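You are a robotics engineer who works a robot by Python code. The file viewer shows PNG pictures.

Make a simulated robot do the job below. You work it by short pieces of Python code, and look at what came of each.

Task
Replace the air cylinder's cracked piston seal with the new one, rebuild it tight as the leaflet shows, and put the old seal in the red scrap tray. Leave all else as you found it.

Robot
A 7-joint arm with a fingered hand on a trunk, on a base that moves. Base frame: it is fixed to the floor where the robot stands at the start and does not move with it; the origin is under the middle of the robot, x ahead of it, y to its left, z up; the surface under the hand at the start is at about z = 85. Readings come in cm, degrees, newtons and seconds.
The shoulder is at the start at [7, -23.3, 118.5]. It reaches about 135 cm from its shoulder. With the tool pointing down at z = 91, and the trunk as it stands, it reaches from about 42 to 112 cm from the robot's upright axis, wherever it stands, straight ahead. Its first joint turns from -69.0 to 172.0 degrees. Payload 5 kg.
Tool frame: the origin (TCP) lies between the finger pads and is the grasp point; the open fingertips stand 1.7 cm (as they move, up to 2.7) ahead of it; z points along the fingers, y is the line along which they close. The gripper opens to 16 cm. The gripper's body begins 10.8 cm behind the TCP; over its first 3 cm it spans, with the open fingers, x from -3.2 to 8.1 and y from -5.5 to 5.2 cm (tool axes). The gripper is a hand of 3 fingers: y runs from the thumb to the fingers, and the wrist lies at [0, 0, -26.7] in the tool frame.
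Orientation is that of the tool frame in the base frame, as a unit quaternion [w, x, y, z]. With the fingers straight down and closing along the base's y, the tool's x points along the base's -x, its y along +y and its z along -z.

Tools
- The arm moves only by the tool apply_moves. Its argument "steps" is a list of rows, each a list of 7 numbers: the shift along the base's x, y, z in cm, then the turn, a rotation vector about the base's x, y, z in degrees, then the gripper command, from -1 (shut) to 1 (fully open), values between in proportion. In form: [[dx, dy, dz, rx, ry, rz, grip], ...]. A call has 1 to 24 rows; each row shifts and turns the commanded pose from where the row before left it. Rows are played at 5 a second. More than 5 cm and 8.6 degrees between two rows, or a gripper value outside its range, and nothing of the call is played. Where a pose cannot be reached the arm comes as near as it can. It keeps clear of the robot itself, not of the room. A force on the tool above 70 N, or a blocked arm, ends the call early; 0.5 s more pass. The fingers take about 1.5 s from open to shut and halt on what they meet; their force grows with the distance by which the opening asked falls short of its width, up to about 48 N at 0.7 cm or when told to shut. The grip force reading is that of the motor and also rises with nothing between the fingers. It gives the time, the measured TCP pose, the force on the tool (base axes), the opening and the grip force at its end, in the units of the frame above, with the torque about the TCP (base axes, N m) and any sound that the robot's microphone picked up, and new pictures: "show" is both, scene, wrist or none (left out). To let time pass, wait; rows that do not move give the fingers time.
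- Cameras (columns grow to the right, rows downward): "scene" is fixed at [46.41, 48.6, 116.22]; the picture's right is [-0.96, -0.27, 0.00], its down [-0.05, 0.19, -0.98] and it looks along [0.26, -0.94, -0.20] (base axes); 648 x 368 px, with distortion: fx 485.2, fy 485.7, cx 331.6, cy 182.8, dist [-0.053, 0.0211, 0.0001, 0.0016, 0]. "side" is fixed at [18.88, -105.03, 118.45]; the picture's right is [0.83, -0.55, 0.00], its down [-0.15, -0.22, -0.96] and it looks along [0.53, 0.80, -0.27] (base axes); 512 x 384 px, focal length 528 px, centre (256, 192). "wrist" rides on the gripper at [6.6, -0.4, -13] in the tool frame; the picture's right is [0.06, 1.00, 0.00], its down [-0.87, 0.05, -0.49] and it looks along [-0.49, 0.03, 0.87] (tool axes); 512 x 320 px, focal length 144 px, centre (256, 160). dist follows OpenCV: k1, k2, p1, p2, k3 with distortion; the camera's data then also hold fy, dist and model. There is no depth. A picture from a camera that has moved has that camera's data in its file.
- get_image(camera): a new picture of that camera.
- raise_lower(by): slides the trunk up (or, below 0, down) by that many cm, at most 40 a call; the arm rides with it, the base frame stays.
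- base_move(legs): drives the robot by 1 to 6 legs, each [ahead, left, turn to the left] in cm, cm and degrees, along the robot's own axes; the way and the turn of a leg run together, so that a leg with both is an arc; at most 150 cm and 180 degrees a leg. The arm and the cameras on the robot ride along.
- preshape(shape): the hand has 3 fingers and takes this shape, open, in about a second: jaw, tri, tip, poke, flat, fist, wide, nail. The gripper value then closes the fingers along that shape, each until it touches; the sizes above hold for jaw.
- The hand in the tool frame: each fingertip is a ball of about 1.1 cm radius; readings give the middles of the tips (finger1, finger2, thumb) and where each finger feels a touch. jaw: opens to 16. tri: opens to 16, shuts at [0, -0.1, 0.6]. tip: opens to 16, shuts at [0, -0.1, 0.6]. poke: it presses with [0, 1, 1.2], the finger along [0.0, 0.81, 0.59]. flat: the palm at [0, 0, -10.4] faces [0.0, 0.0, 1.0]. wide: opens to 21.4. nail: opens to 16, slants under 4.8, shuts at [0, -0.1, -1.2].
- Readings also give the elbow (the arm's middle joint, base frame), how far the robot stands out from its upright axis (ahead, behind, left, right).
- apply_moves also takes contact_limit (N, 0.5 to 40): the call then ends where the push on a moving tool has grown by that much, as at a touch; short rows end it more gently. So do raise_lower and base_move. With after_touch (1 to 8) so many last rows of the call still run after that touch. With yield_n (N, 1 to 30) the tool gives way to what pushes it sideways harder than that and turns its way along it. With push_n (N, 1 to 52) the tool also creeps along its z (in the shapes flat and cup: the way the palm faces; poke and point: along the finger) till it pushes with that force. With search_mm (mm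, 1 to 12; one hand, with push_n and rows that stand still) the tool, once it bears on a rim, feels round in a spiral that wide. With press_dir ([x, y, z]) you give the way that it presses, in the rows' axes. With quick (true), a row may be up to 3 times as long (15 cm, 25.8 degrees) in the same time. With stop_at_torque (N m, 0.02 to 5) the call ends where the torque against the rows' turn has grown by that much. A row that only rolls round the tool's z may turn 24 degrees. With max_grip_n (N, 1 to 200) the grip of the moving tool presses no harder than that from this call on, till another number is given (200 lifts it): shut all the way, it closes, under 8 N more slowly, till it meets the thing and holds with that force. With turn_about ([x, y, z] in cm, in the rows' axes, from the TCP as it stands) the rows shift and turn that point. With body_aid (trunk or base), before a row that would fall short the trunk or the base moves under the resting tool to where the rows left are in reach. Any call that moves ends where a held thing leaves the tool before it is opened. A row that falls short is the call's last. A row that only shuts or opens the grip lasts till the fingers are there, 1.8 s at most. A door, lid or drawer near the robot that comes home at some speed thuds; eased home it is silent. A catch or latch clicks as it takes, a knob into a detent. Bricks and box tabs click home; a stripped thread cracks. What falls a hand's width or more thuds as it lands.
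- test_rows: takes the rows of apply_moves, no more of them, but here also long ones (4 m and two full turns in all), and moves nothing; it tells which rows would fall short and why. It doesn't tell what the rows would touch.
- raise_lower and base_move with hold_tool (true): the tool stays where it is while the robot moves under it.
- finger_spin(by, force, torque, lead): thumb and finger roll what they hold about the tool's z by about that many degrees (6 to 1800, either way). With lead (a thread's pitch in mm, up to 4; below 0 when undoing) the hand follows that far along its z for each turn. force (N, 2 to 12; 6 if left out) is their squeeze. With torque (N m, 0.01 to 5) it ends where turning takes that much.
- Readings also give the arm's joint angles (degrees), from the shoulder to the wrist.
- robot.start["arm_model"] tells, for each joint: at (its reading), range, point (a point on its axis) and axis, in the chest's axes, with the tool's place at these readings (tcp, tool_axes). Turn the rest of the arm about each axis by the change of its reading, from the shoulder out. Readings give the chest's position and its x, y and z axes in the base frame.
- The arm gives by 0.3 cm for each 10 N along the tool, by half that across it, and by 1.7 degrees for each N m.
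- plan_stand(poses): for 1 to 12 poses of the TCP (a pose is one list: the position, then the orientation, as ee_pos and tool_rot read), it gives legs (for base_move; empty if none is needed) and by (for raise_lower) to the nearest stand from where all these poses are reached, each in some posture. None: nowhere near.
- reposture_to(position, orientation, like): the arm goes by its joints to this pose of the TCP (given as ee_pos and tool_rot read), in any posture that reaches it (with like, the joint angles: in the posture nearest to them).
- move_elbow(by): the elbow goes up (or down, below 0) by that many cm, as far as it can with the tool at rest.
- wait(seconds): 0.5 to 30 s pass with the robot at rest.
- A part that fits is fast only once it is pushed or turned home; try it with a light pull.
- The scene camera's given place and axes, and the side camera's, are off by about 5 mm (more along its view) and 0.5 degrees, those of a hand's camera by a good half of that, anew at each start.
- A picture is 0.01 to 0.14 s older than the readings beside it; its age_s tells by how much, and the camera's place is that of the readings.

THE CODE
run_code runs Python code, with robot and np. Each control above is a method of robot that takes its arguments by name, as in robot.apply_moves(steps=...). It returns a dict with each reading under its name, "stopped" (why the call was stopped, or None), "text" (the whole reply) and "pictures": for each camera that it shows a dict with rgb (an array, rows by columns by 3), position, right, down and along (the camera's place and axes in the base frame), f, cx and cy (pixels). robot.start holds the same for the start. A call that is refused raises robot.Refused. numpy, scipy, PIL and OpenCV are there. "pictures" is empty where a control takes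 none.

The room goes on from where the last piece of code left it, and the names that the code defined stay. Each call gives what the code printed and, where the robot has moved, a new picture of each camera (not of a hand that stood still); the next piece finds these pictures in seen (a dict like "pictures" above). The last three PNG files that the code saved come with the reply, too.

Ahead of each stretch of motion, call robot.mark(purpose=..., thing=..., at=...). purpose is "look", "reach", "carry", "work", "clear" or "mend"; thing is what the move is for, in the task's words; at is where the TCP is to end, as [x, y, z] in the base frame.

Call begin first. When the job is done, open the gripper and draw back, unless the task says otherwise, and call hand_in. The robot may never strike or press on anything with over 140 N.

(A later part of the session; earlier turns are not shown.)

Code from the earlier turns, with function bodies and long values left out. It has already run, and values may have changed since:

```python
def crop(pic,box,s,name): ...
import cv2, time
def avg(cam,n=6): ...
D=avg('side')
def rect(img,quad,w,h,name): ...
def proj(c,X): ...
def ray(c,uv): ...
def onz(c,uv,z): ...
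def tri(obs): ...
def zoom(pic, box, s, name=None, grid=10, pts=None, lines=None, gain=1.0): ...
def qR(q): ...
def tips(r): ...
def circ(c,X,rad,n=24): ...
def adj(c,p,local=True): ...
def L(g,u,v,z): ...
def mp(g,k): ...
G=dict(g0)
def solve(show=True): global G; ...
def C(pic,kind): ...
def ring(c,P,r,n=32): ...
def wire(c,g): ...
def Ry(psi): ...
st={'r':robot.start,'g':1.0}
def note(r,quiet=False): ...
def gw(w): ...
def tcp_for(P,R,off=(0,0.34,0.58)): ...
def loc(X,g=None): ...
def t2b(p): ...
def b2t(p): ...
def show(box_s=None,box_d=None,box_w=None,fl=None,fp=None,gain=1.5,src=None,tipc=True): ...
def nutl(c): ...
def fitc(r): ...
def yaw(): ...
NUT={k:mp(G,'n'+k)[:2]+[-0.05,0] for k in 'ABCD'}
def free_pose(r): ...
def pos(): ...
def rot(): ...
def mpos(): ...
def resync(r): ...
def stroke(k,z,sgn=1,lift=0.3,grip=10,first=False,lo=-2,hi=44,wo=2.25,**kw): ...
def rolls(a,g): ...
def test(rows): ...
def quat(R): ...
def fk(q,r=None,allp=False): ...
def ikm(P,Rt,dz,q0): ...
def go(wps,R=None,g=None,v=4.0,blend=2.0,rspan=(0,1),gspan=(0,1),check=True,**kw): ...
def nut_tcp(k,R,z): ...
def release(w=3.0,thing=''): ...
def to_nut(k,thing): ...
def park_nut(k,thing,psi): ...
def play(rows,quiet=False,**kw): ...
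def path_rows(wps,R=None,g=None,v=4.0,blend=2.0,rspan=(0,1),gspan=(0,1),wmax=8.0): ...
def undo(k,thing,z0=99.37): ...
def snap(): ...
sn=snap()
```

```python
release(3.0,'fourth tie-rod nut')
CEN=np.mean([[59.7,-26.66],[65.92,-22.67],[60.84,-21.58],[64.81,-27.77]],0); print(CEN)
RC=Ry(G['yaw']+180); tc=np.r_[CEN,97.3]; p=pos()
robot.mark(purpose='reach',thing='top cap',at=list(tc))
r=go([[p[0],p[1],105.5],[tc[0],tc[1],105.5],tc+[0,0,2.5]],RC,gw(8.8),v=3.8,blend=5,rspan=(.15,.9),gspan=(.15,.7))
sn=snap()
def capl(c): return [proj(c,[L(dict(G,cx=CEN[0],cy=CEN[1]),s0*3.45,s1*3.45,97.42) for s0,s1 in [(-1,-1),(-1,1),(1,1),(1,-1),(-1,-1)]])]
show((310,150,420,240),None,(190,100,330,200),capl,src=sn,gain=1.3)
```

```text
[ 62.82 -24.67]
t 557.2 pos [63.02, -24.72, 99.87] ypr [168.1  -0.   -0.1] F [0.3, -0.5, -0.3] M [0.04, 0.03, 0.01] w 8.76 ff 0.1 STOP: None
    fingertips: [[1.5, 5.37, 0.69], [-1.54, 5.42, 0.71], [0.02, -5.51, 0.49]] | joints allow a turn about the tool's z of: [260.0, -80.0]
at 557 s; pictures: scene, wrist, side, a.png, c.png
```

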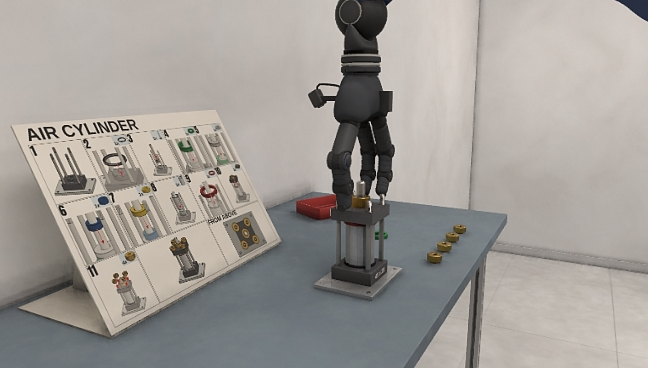

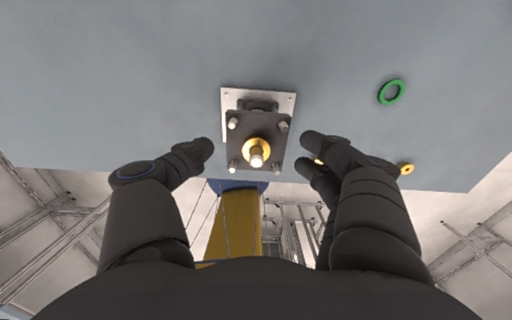

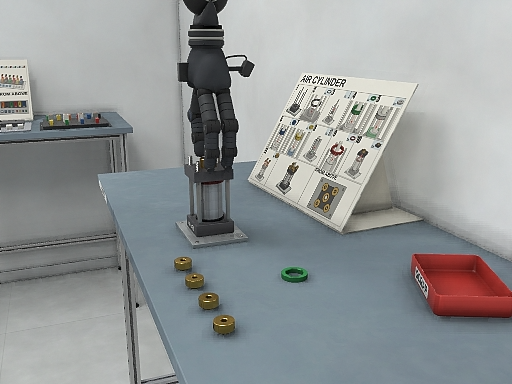

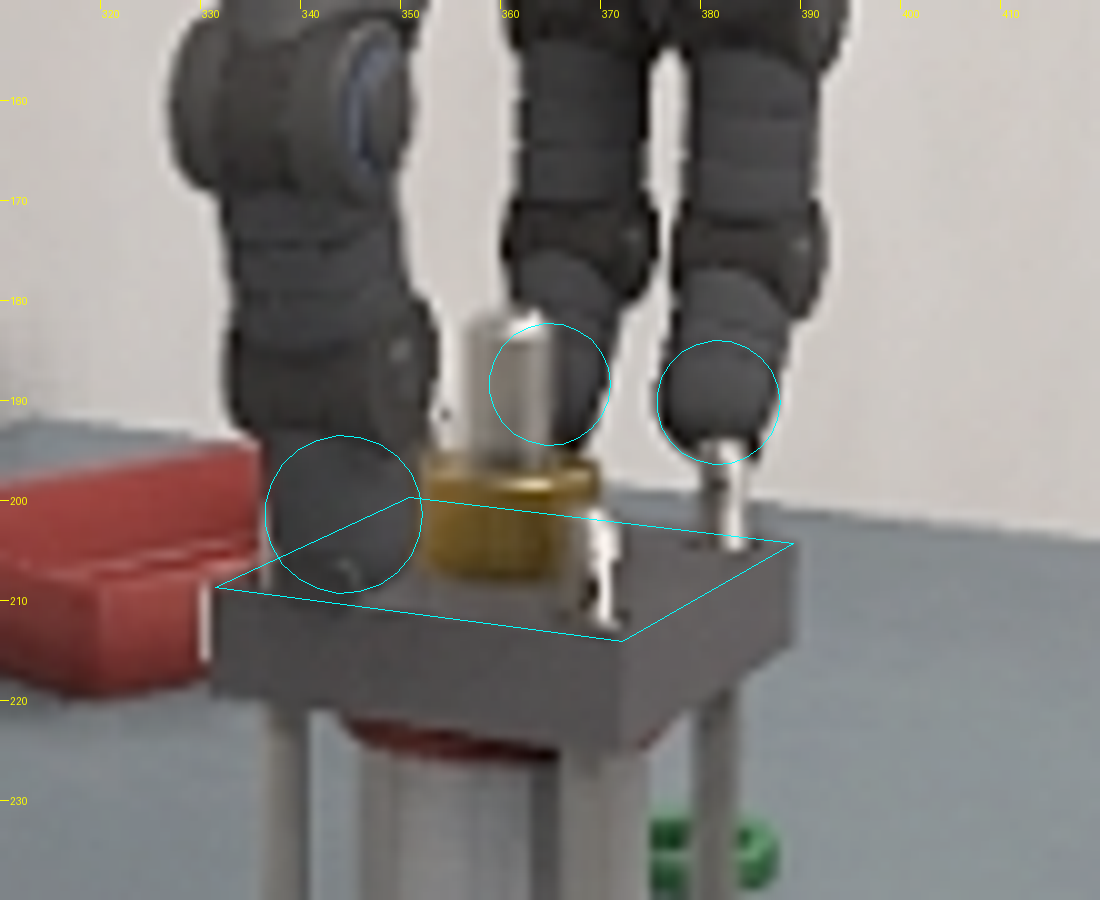

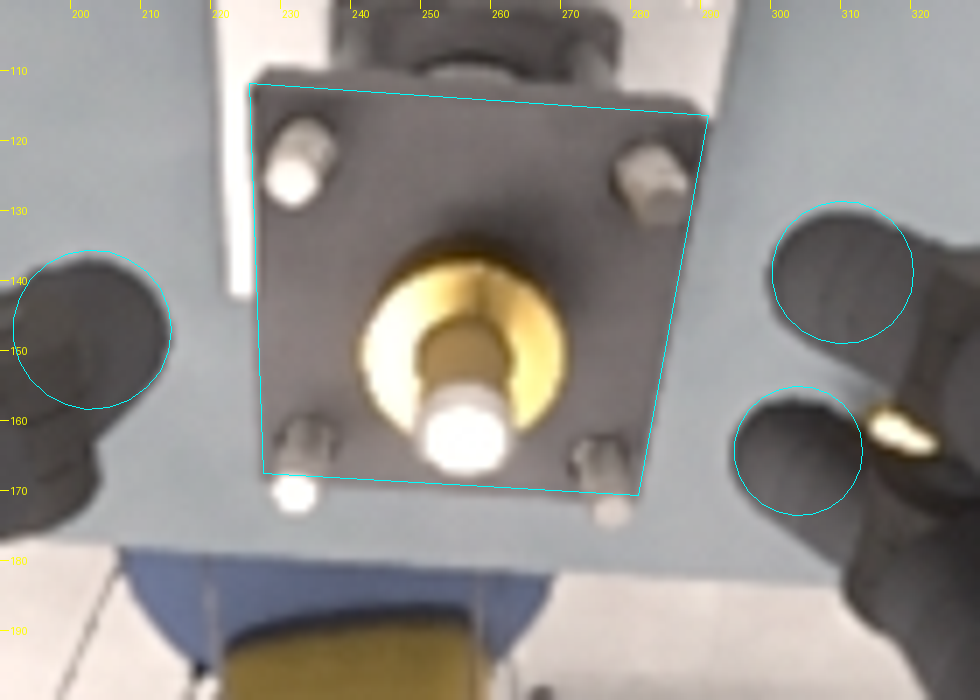

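```python
r=go([tc],RC,v=0.8,contact_limit=4)
r=play([[0,0,0,0,0,0,-1]],max_grip_n=25)
CAPGRIP=dict(p=pos(),R=rot(),r=r,w=robot.get_image(camera='wrist')['pictures']['wrist'])
robot.mark(purpose='carry',thing='top cap',at=list(L(G,3,-37,87.5)))
r=go([pos()+[0,0,2.0]],v=0.5,contact_limit=12)
sn=snap(); print(pos())
show((315,150,410,240),(170,120,250,200),(190,100,330,200),None,src=sn,gain=1.5,tipc=False)
```

```text
t 558.8 pos [63.07, -24.74, 97.45] ypr [168.1  -0.   -0.1] F [0.1, 0.4, -0.6] M [0.01, 0.03, -0.01] w 8.76 ff 0.1 STOP: None
    fingertips: [[1.5, 5.37, 0.69], [-1.54, 5.42, 0.71], [0.02, -5.51, 0.49]] | joints allow a turn about the tool's z of: [260.0, -80.0]
t 560.1 pos [63.05, -24.74, 97.41] ypr [168.1  -0.   -0.1] F [0.3, 1.0, 0.3] M [-0.01, 0.0, 0.0] w 6.27 ff 24.8 STOP: None
    mean force: [0.15, 0.11, 0.16] | fingertips: [[1.49, 4.23, 0.6], [-1.44, 4.13, 0.65], [-0.04, -4.23, 0.47]] | touch: [[1.45, 3.63, 0.56], [-1.55, 3.47, 0.58], [-0.04, -3.55, 0.46]] | joints allow a turn about the tool's z of: [260.0, -80.0]
t 561.7 pos [63.1, -24.79, 99.15] ypr [168.1  -0.   -0.1] F [-0.4, 0.1, -2.6] M [0.0, -0.01, -0.04] w 6.0 ff 25.2 STOP: None
    fingertips: [[1.54, 4.13, 0.62], [-1.42, 4.07, 0.59], [0.03, -4.08, 0.42]] | touch: [[1.53, 3.57, 0.62], [-1.46, 3.56, 0.54], [0.08, -3.52, 0.36]] | joints allow a turn about the tool's z of: [260.0, -80.0]
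[ 63.01 -24.74  99.34]
at 562 s; pictures: scene, wrist, side, a.png, b.png, c.png
```

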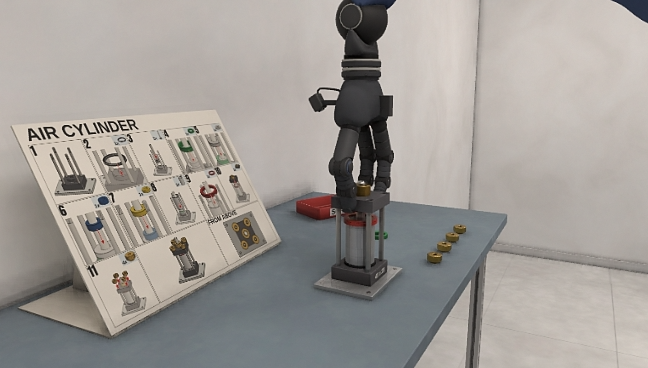

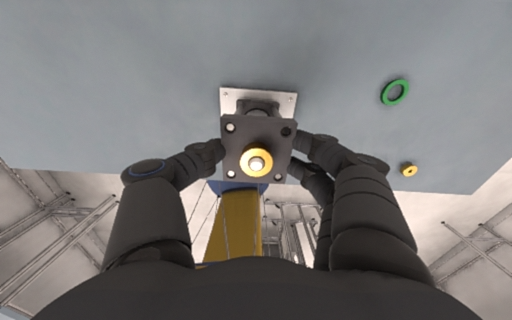

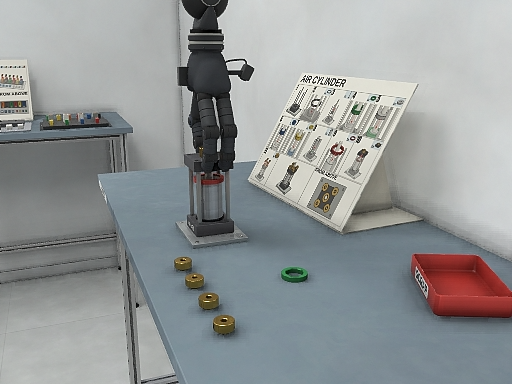

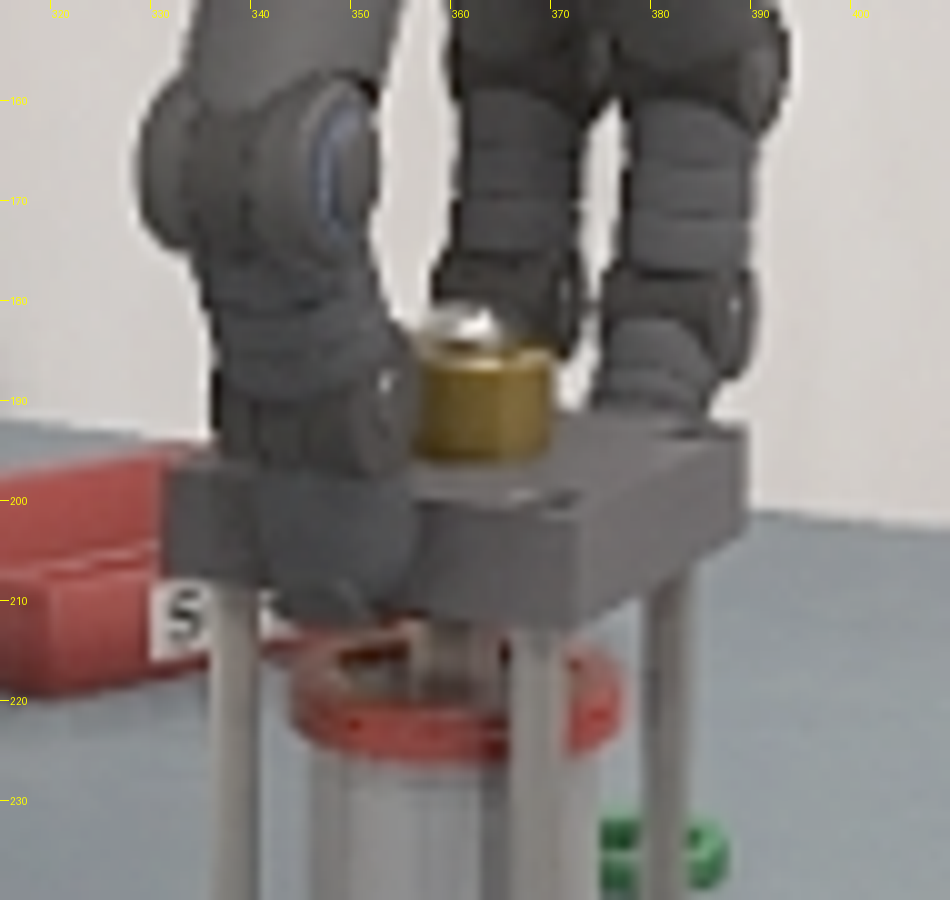

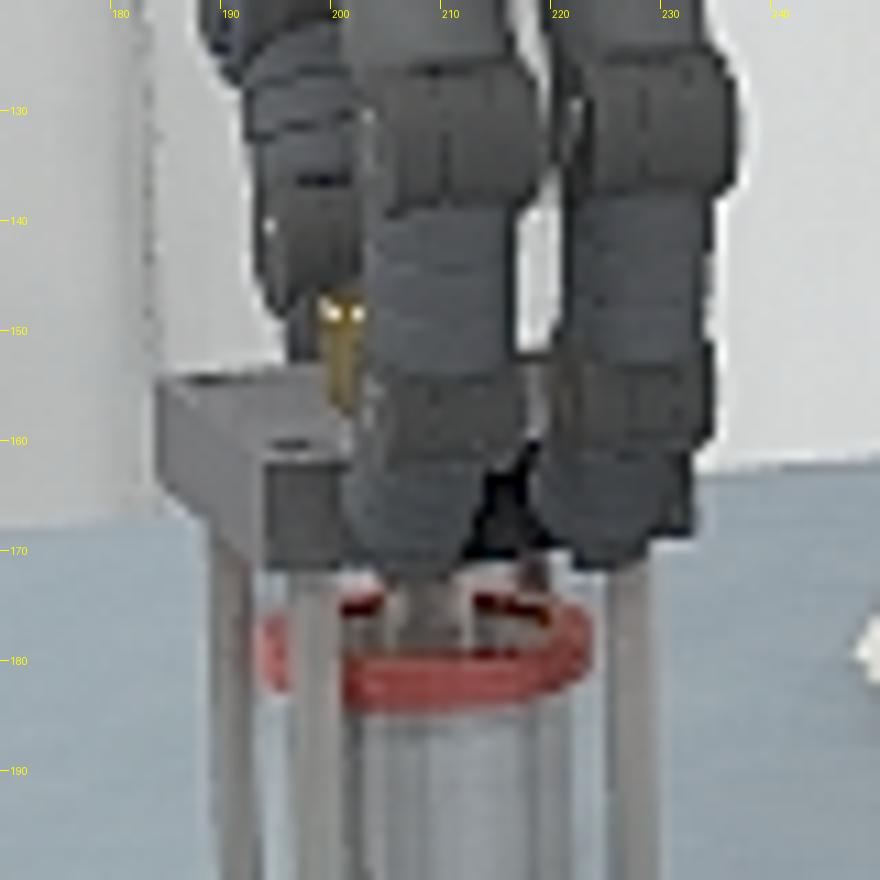

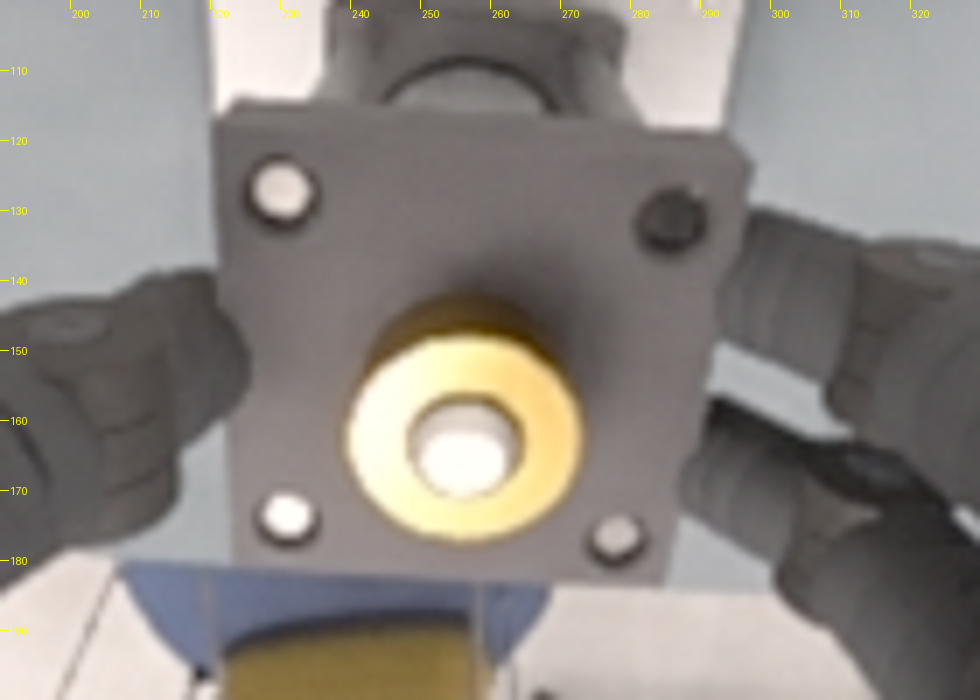

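```python
CAPW=sn['wrist']; CAPREF=dict(p=pos(),R=rot())
r=go([pos()+[0,0,4.6]],v=0.8,contact_limit=10)
if not r['stopped']:
    tp=L(G,3,-37,86.85); p=pos()
    r=go([[p[0],p[1],106.5],[tp[0],tp[1],106.5],tp+[0,0,1.2]],v=3.8,blend=5)
    r=go([tp-[0,0,.4]],v=0.4,contact_limit=4)
    CAPPARK=dict(p=pos(),R=rot())
    sn=snap()
    show((325,165,400,285),(180,135,245,235),(190,100,330,200),None,src=sn,gain=1.5,tipc=False)
```

```text
t 564.1 pos [63.04, -24.8, 104.03] ypr [168.1  -0.   -0.1] F [-0.1, -0.2, -2.2] M [0.03, 0.04, -0.02] w 6.0 ff 25.0 STOP: None
    fingertips: [[1.54, 4.13, 0.62], [-1.42, 4.07, 0.59], [0.03, -4.08, 0.42]] | touch: [[1.43, 3.56, 0.59], [-1.46, 3.45, 0.57], [0.0, -3.48, 0.42]] | joints allow a turn about the tool's z of: [260.0, -80.0]
t 568.1 pos [57.6, -61.21, 88.01] ypr [168.1  -0.   -0.1] F [0.4, 0.1, -2.5] M [0.05, -0.03, 0.01] w 6.0 ff 25.0 STOP: None
    fingertips: [[1.54, 4.13, 0.62], [-1.42, 4.07, 0.59], [0.03, -4.08, 0.42]] | touch: [[1.48, 3.57, 0.54], [-1.47, 3.45, 0.54], [-0.03, -3.56, 0.41]] | joints allow a turn about the tool's z of: [300.0, -40.0]
t 569.5 pos [57.76, -61.28, 87.2] ypr [168.1  -0.   -0.1] F [0.1, 0.6, -3.4] M [-0.01, -0.01, 0.01] w 6.0 ff 25.6 STOP: stopped in row 5: the force on the tool changed by as much as was asked; the commanded pose now lies on the row's line, as far along as the tool got
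    fingertips: [[1.54, 4.13, 0.62], [-1.42, 4.07, 0.59], [0.03, -4.08, 0.42]] | touch: [[1.52, 3.6, 0.6], [-1.53, 3.49, 0.61], [-0.01, -3.53, 0.4]] | joints allow a turn about the tool's z of: [310.0, -40.0] | stopped in row 5: the force on the tool changed by as much as was asked; the commanded pose now lies on the row's line, as far along as the tool got
at 569 s; pictures: scene, wrist, side, a.png, b.png, c.png
```

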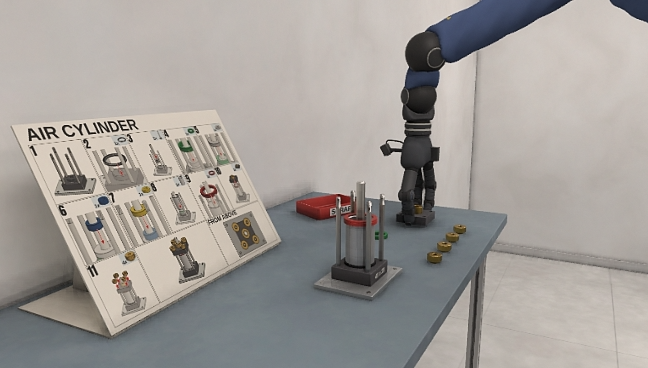

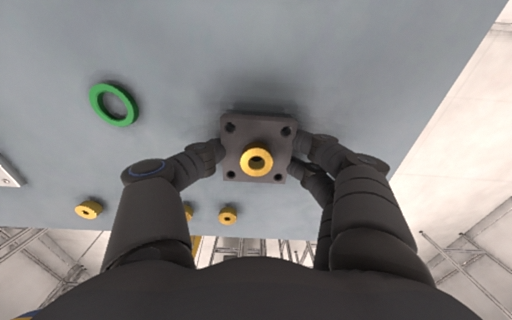

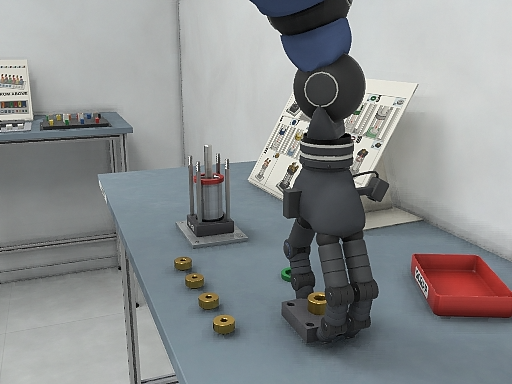

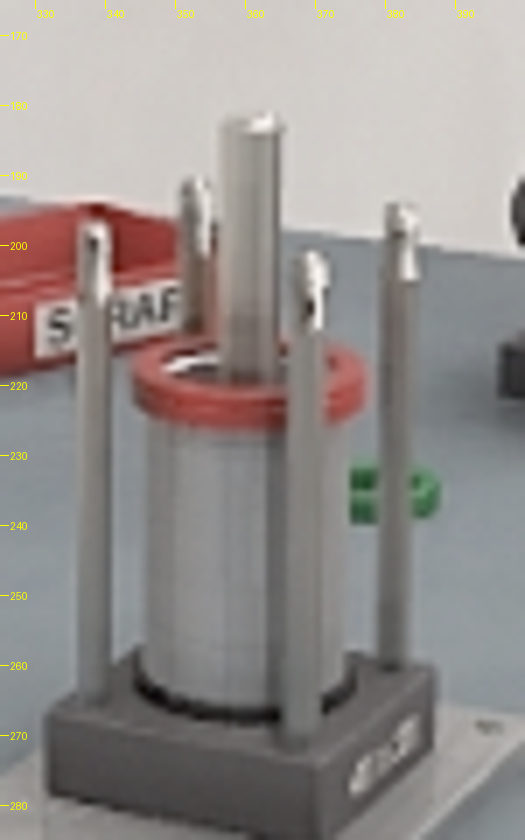

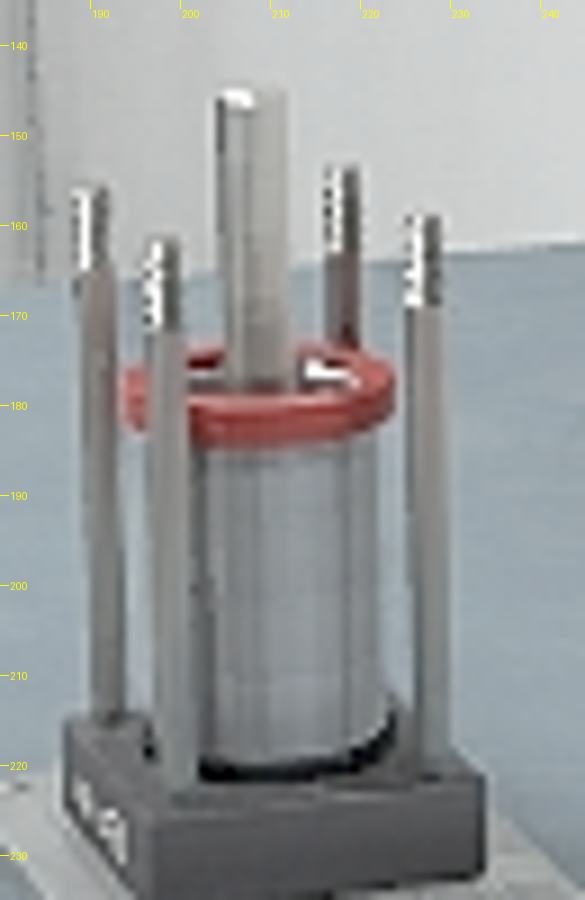

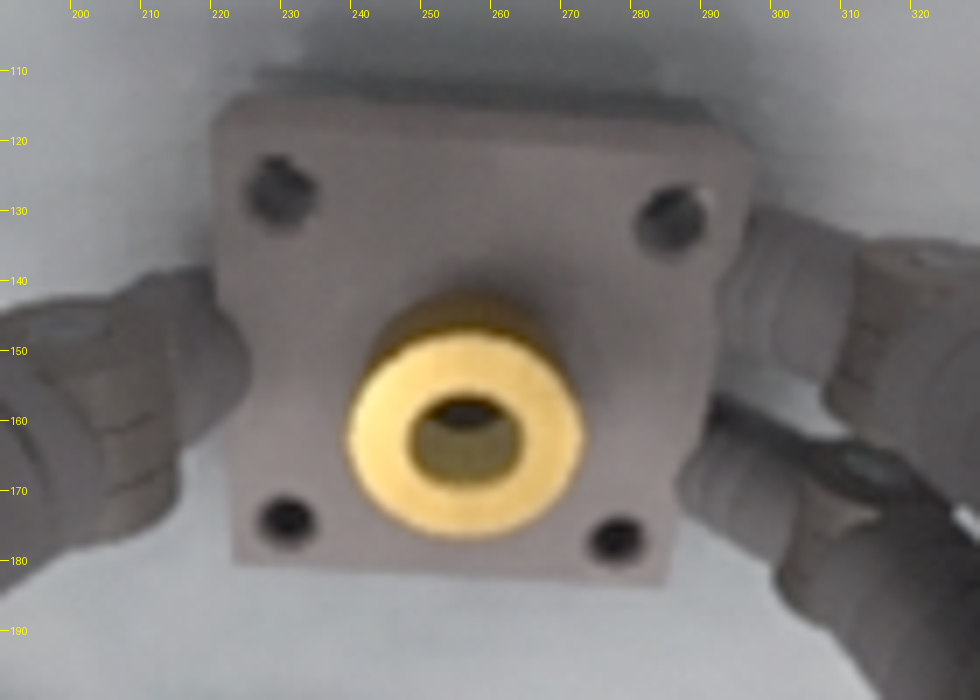

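```python
def contour_pts(pic,box,fn,up=8):
    a=cv2.resize(pic['rgb'][box[1]:box[3],box[0]:box[2]].astype(np.float32),None,fx=up,fy=up,interpolation=cv2.INTER_CUBIC)
    m=fn(a).astype(np.uint8); cs,h=cv2.findContours(m,cv2.RETR_CCOMP,cv2.CHAIN_APPROX_NONE)
    cs=sorted(cs,key=len,reverse=True); return [(c[:,0,:]+.5)/up+box[:2] for c in cs if len(c)>30]
def circfit(P):
    A=np.c_[2*P[:,:2],np.ones(len(P))]; s=np.linalg.lstsq(A,(P[:,:2]**2).sum(1),rcond=None)[0]; r=np.sqrt(s[2]+s[:2]@s[:2]); return s[:2],r,np.std(np.linalg.norm(P[:,:2]-s[:2],axis=1))
green=lambda a:(a[...,1]-(a[...,0]+a[...,2])/2)>22
Wn=C(sn['wrist'],'w')
for c in contour_pts(sn['wrist'],(80,70,150,135),green):
    for z in (85.35,85.65): print(z,circfit(np.array([onz(Wn,p,z) for p in c[::4]])))
SE=np.array([64.06,-48.15]); 
def cyl(c,P,r,z0,z1): return [ring(c,np.r_[P,z0],r),ring(c,np.r_[P,z1],r)]
Dc=C(D,'d')
zoom(D,(272,258,316,290),24,'a.png',lines=cyl(Dc,SE,1.9,85.05,85.65)+[ring(Dc,np.r_[SE,85.65],1.25)])
zoom(sn['wrist'],(80,72,148,135),14,'c.png',lines=cyl(Wn,SE,1.9,85.05,85.65)+[ring(Wn,np.r_[SE,85.65],1.25)])
Sc=C(sn['scene'],'s')
zoom(avg('scene',3),(335,200,387,236),22,'b.png',lines=cyl(Sc,CEN,2.65,94.85,95.6)+[ring(Sc,np.r_[CEN,95.6],2.0)],gain=1.3)
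```

```text
85.35 (array([ 63.97, -48.06]), np.float64(2.1422612841619912), np.float64(0.07525422681834945))
85.65 (array([ 63.97, -48.34]), np.float64(2.099283719944845), np.float64(0.07374449344008104))
85.35 (array([ 63.96, -48.13]), np.float64(1.2042522246618124), np.float64(0.05737654235915274))
85.65 (array([ 63.97, -48.41]), np.float64(1.1800927872936253), np.float64(0.056225467066875444))
at 569 s; pictures: a.png, c.png, b.png
```

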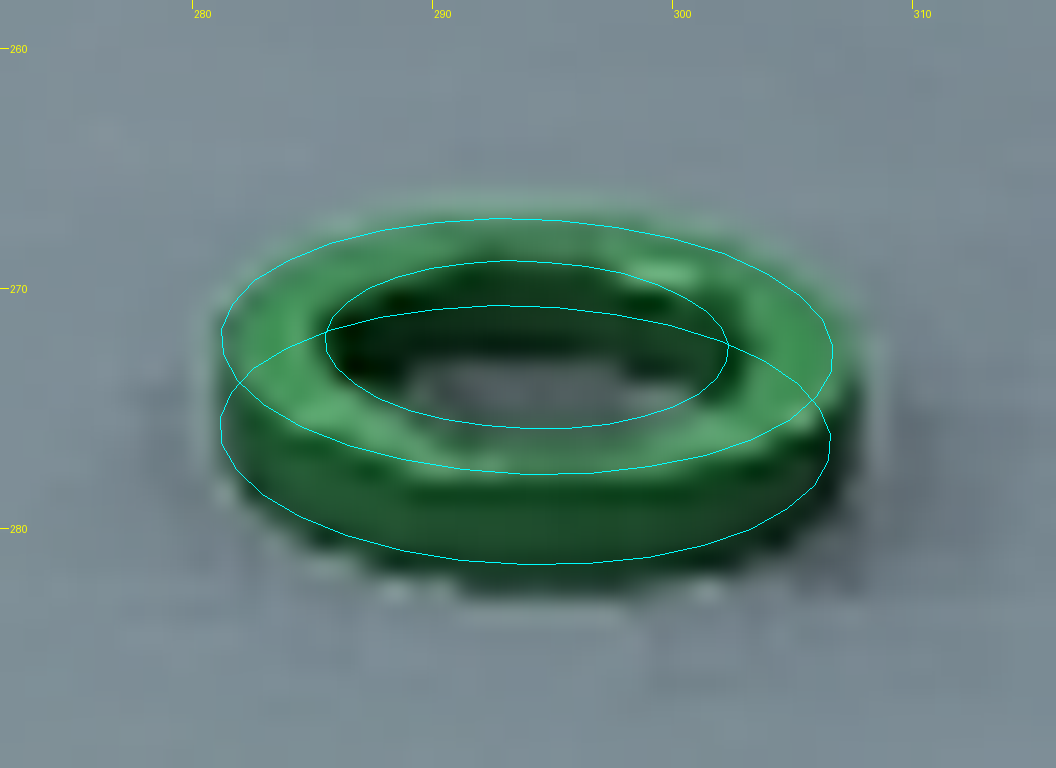

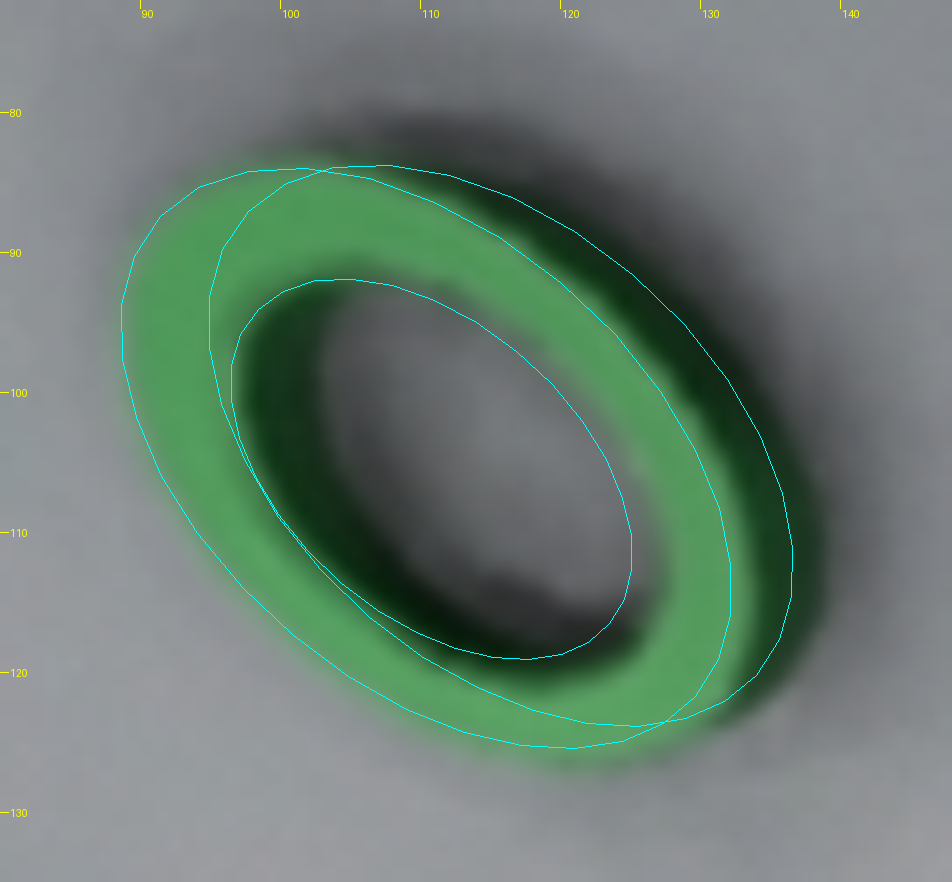

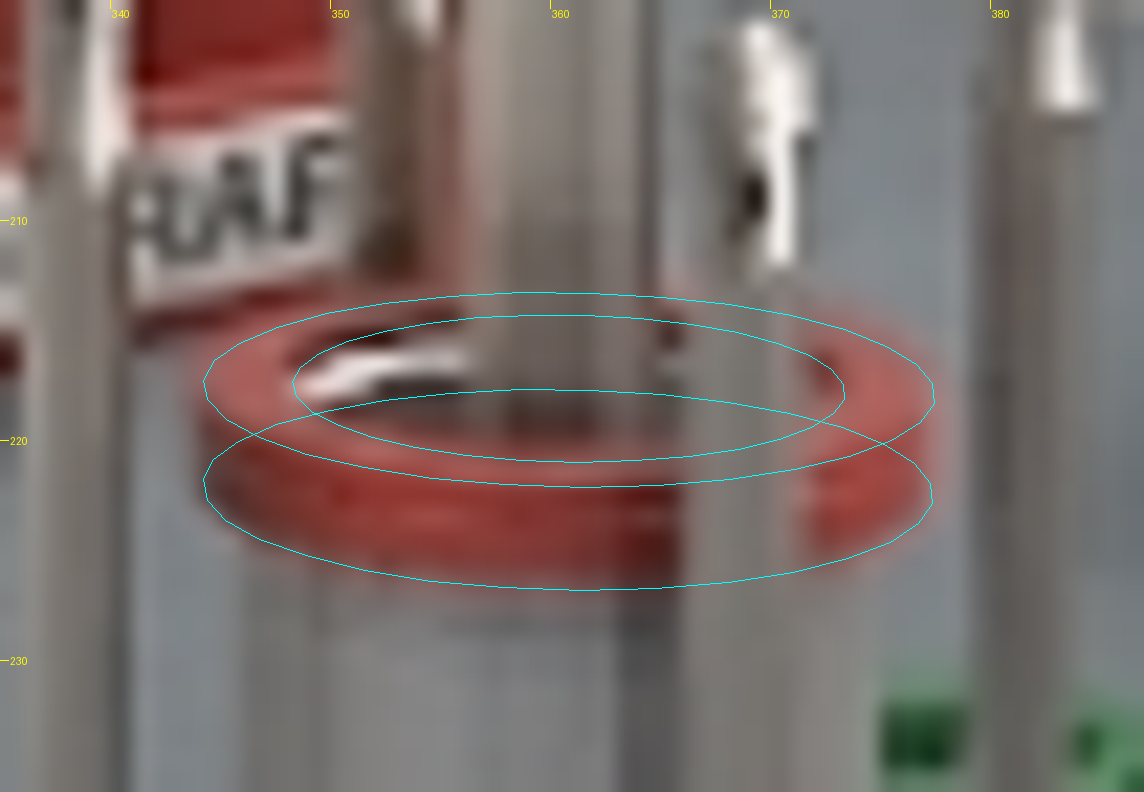

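```python
r=play([[0,0,-0.1,0,0,0,-1]],quiet=True,contact_limit=4); print(r['force'],r['ee_pos'],r['stopped'])
CAPPARK=dict(p=pos(),R=rot())
release(8.6,'top cap')
RR=Ry(G['yaw']+90); ROFF=np.array([0,0.5,0]); tr=np.r_[CEN,100.55]-RR@ROFF; p=pos()
robot.mark(purpose='reach',thing='piston rod',at=list(tr))
r=go([[p[0],p[1],106],[tr[0],tr[1],106],tr+[0,0,3.0]],RR,gw(2.8),v=3.8,blend=6,rspan=(.15,.9),gspan=(.15,.6))
sn=snap()
def bore(c): return [ring(c,np.r_[CEN,95.6],2.05),ring(c,np.r_[CEN,95.6],2.68),ring(c,np.r_[CEN,101.27],.7)]
show((325,150,400,235),(170,115,245,195),(220,95,300,175),bore,src=sn,gain=1.5)
```

```text
[0.0, 0.1, 1.7] [57.75, -61.29, 87.18] None
t 575.2 pos [63.53, -24.89, 103.48] ypr [77.5  0.2 -0. ] F [0.9, -0.2, 0.2] M [0.0, -0.01, 0.0] w 2.86 ff 0.1 STOP: None
    fingertips: [[1.48, 2.58, 0.56], [-1.52, 2.43, 0.59], [0.02, -2.56, 0.46]] | joints allow a turn about the tool's z of: [170.0, -170.0]
at 575 s; pictures: scene, wrist, side, a.png, b.png, c.png
```

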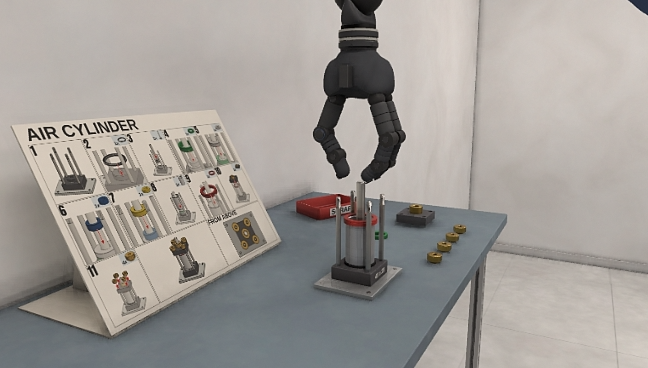

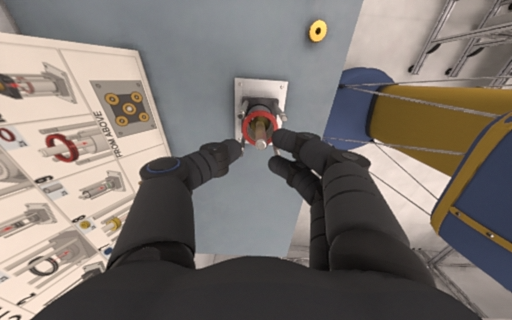

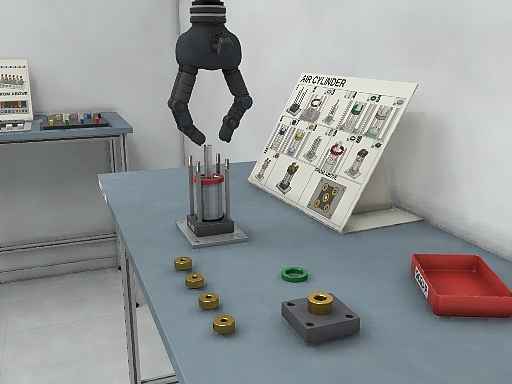

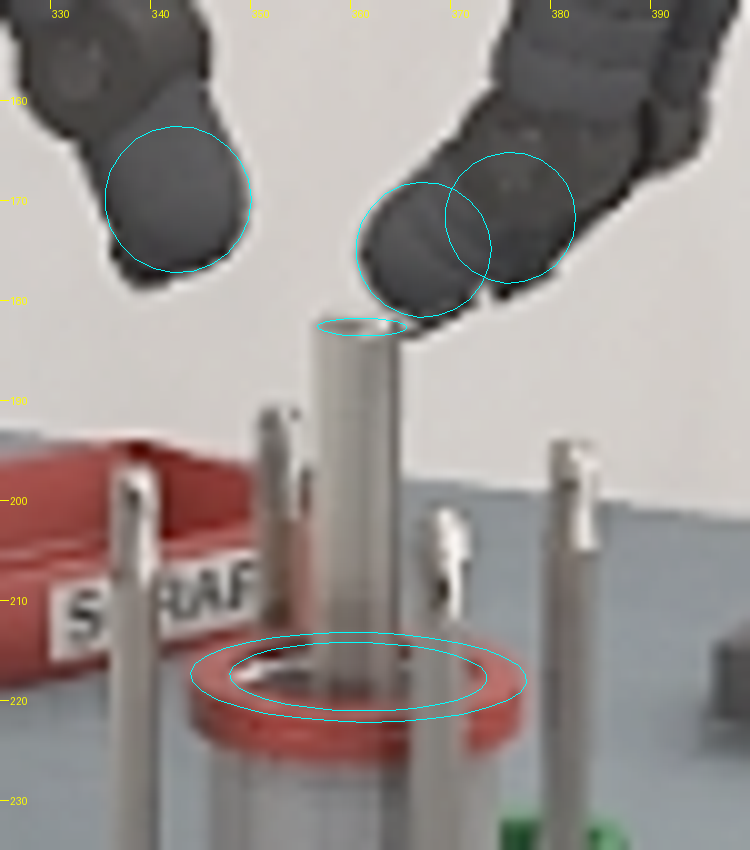

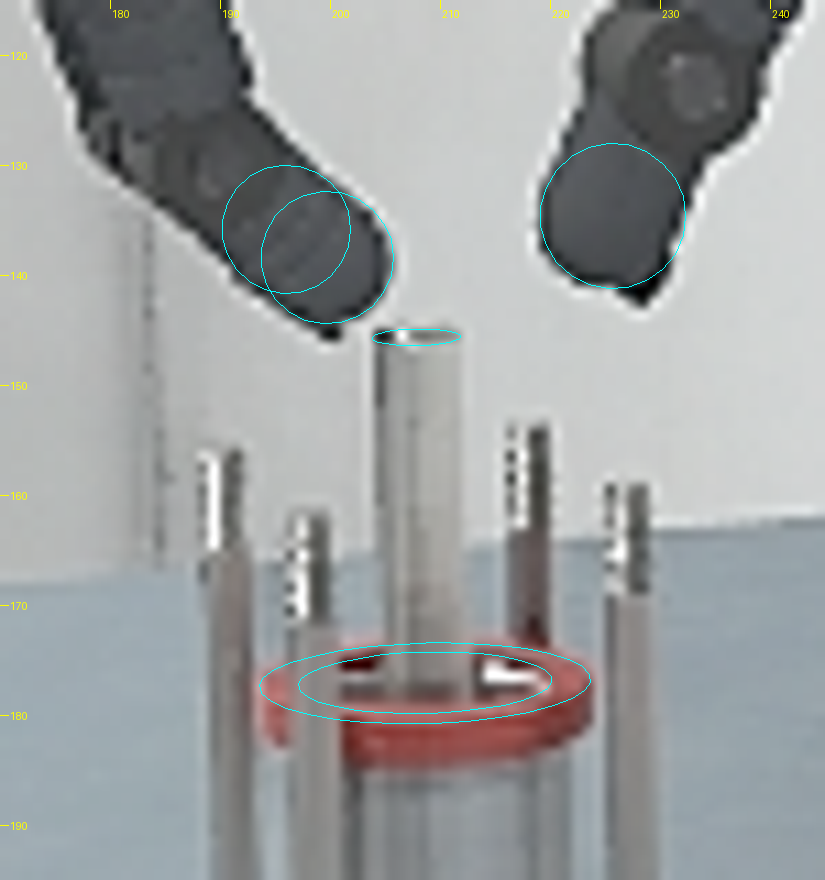

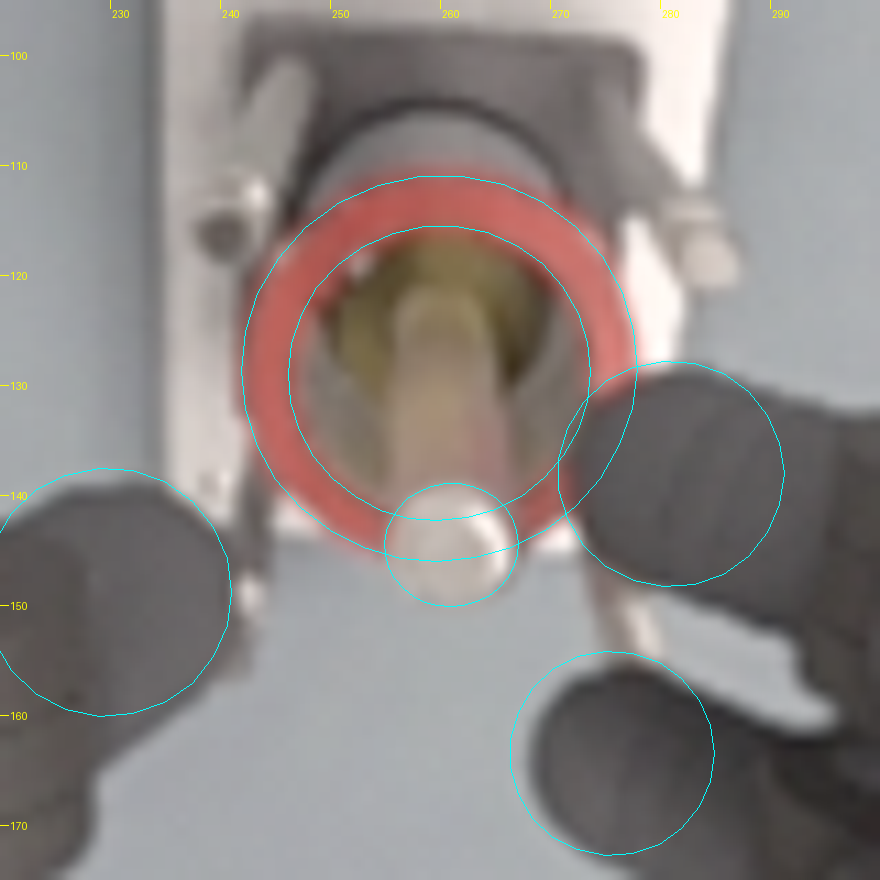

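```python
def trust(K=0.8):
    pm,Rm=free_pose(st['r']); st['p']=st['p']+K*(pm-st['p']); st['var']=0.06**2
trust(); print(pos(),tr)
r=go([tr],RR,v=0.9,contact_limit=4)
print(pos())
robot.mark(purpose='reach',thing='piston rod',at=list(tr))
r=play([[0,0,0,0,0,0,-1]],max_grip_n=8)
sn=snap()
show((335,150,390,205),(185,120,235,170),(230,120,295,180),bore,src=sn,gain=1.5)
```

```text
[ 63.49 -24.87 103.49] [ 63.31 -24.78 100.55]
t 576.9 pos [63.13, -24.84, 100.51] ypr [77.5  0.1  0.1] F [0.4, -0.1, -0.4] M [0.01, -0.01, -0.03] w 2.86 ff 0.0 STOP: None
    fingertips: [[1.48, 2.58, 0.56], [-1.52, 2.43, 0.59], [0.02, -2.56, 0.46]] | joints allow a turn about the tool's z of: [170.0, -170.0]
[ 63.26 -24.79 100.54]
t 578.4 pos [63.16, -24.84, 100.54] ypr [77.5  0.2 -0. ] F [-0.1, 0.7, 0.2] M [0.03, 0.02, 0.02] w 0.0 ff 6.1 STOP: None
    mean force: [0.2, -0.11, 0.08] | fingertips: [[1.57, 0.92, 0.59], [-1.51, 0.95, 0.62], [-0.04, -1.29, 0.53]] | touch: [[0.58, 0.82, 0.55], [-0.64, 0.7, 0.67], [0.05, -0.16, 0.49]] | joints allow a turn about the tool's z of: [170.0, -170.0]
at 578 s; pictures: scene, wrist, side, a.png, b.png, c.png
```

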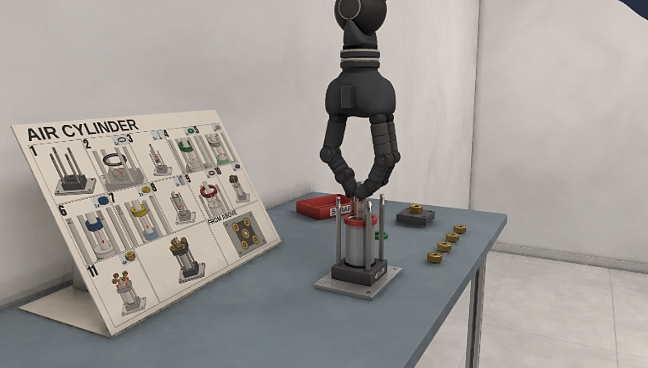

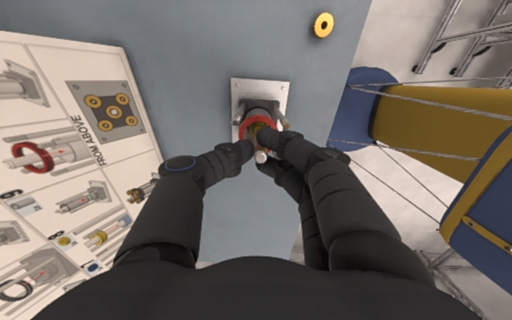

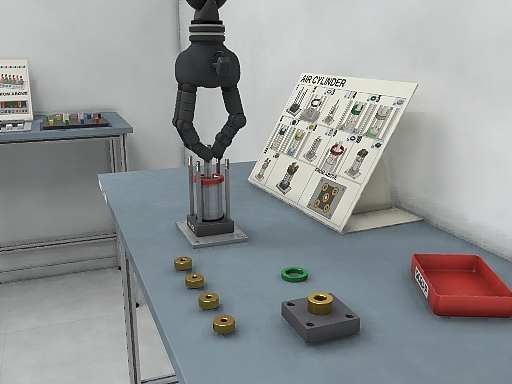

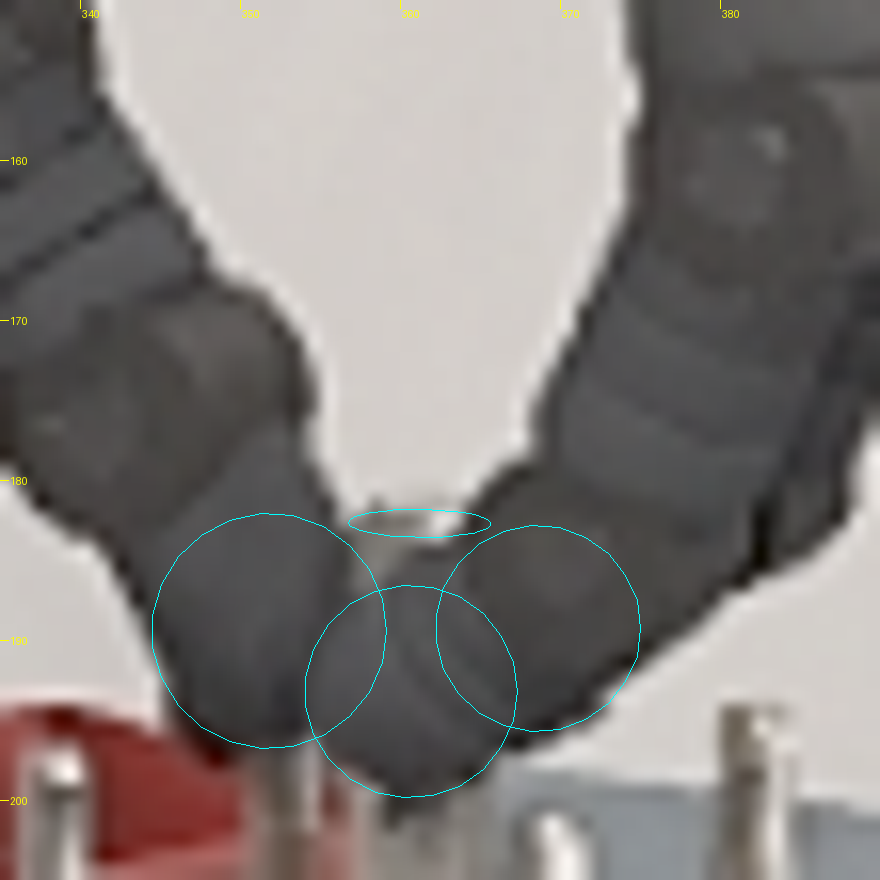

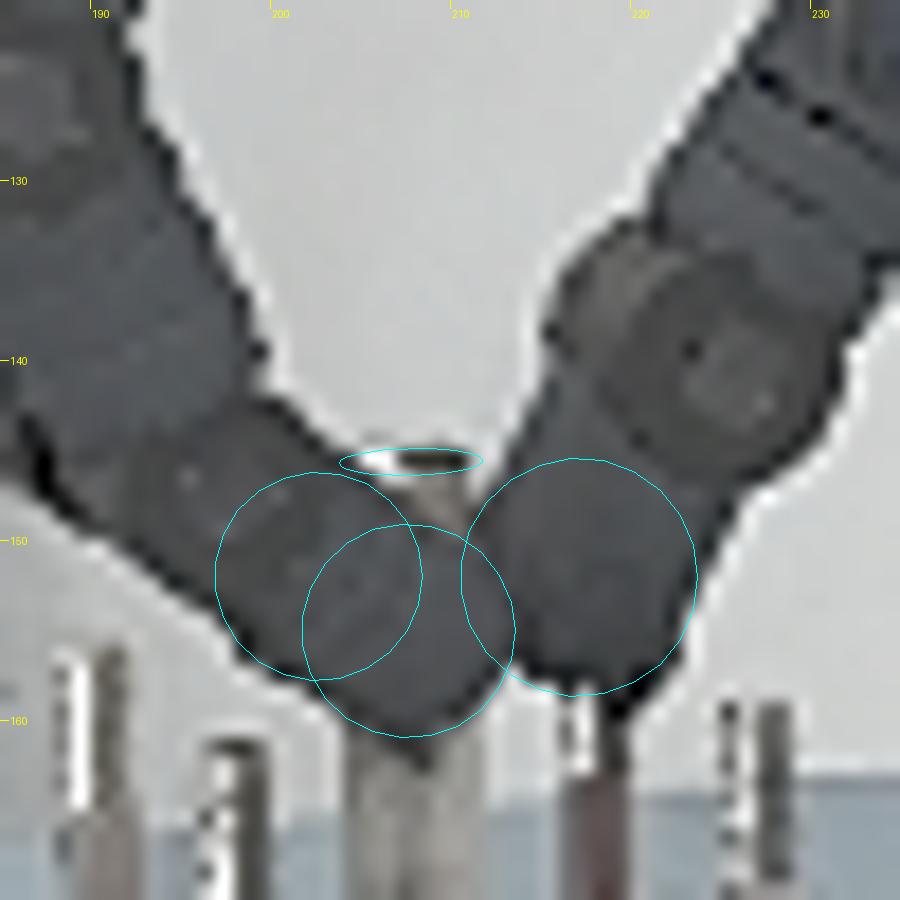

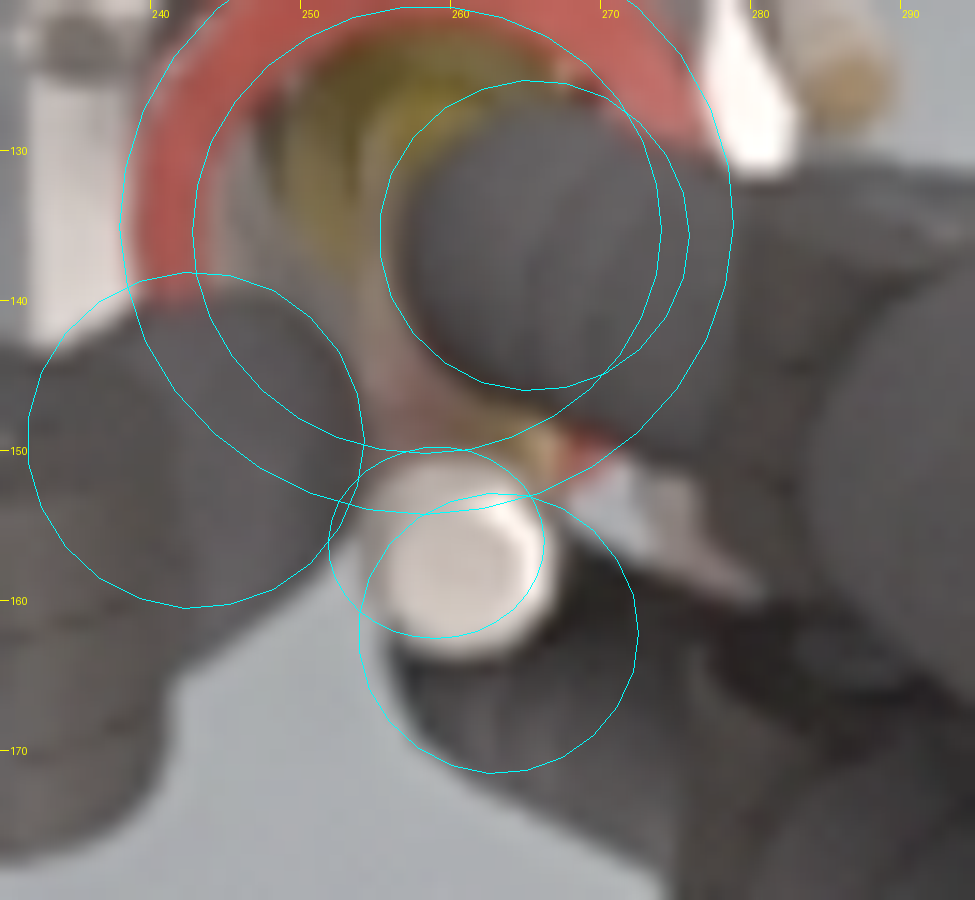

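```python
trust(0.7)
RODGRIP=dict(p=pos(),R=rot(),r=st['r'],sn=sn); print(pos())
robot.mark(purpose='carry',thing='piston with its rings',at=list(L(G,15.5,-13,97.3)))
r=play([[0,0,.25,0,0,0,-1]]+[[0,0,.4,0,0,0,-1]]*3+[[0,0,0,0,0,0,-1]]*2,contact_limit=8)
sn=snap()
show((325,150,400,280),(175,120,245,235),(230,120,295,180),bore,src=sn,gain=1.5)
```

```text
[ 63.18 -24.83 100.54]
t 579.8 pos [63.21, -24.79, 101.92] ypr [77.5  0.2 -0. ] F [0.1, 0.3, -1.9] M [0.01, -0.02, -0.01] w 0.0 ff 7.6 STOP: None
    mean force: [-0.53, -0.06, -2.07] | fingertips: [[1.57, 0.92, 0.59], [-1.47, 0.88, 0.67], [-0.02, -0.93, 0.36]] | touch: [[0.75, 0.7, 0.64], [-0.73, 0.77, 0.63], [0.02, 0.05, 0.54]] | joints allow a turn about the tool's z of: [170.0, -170.0]
at 580 s; pictures: scene, wrist, side, a.png, b.png, c.png
```

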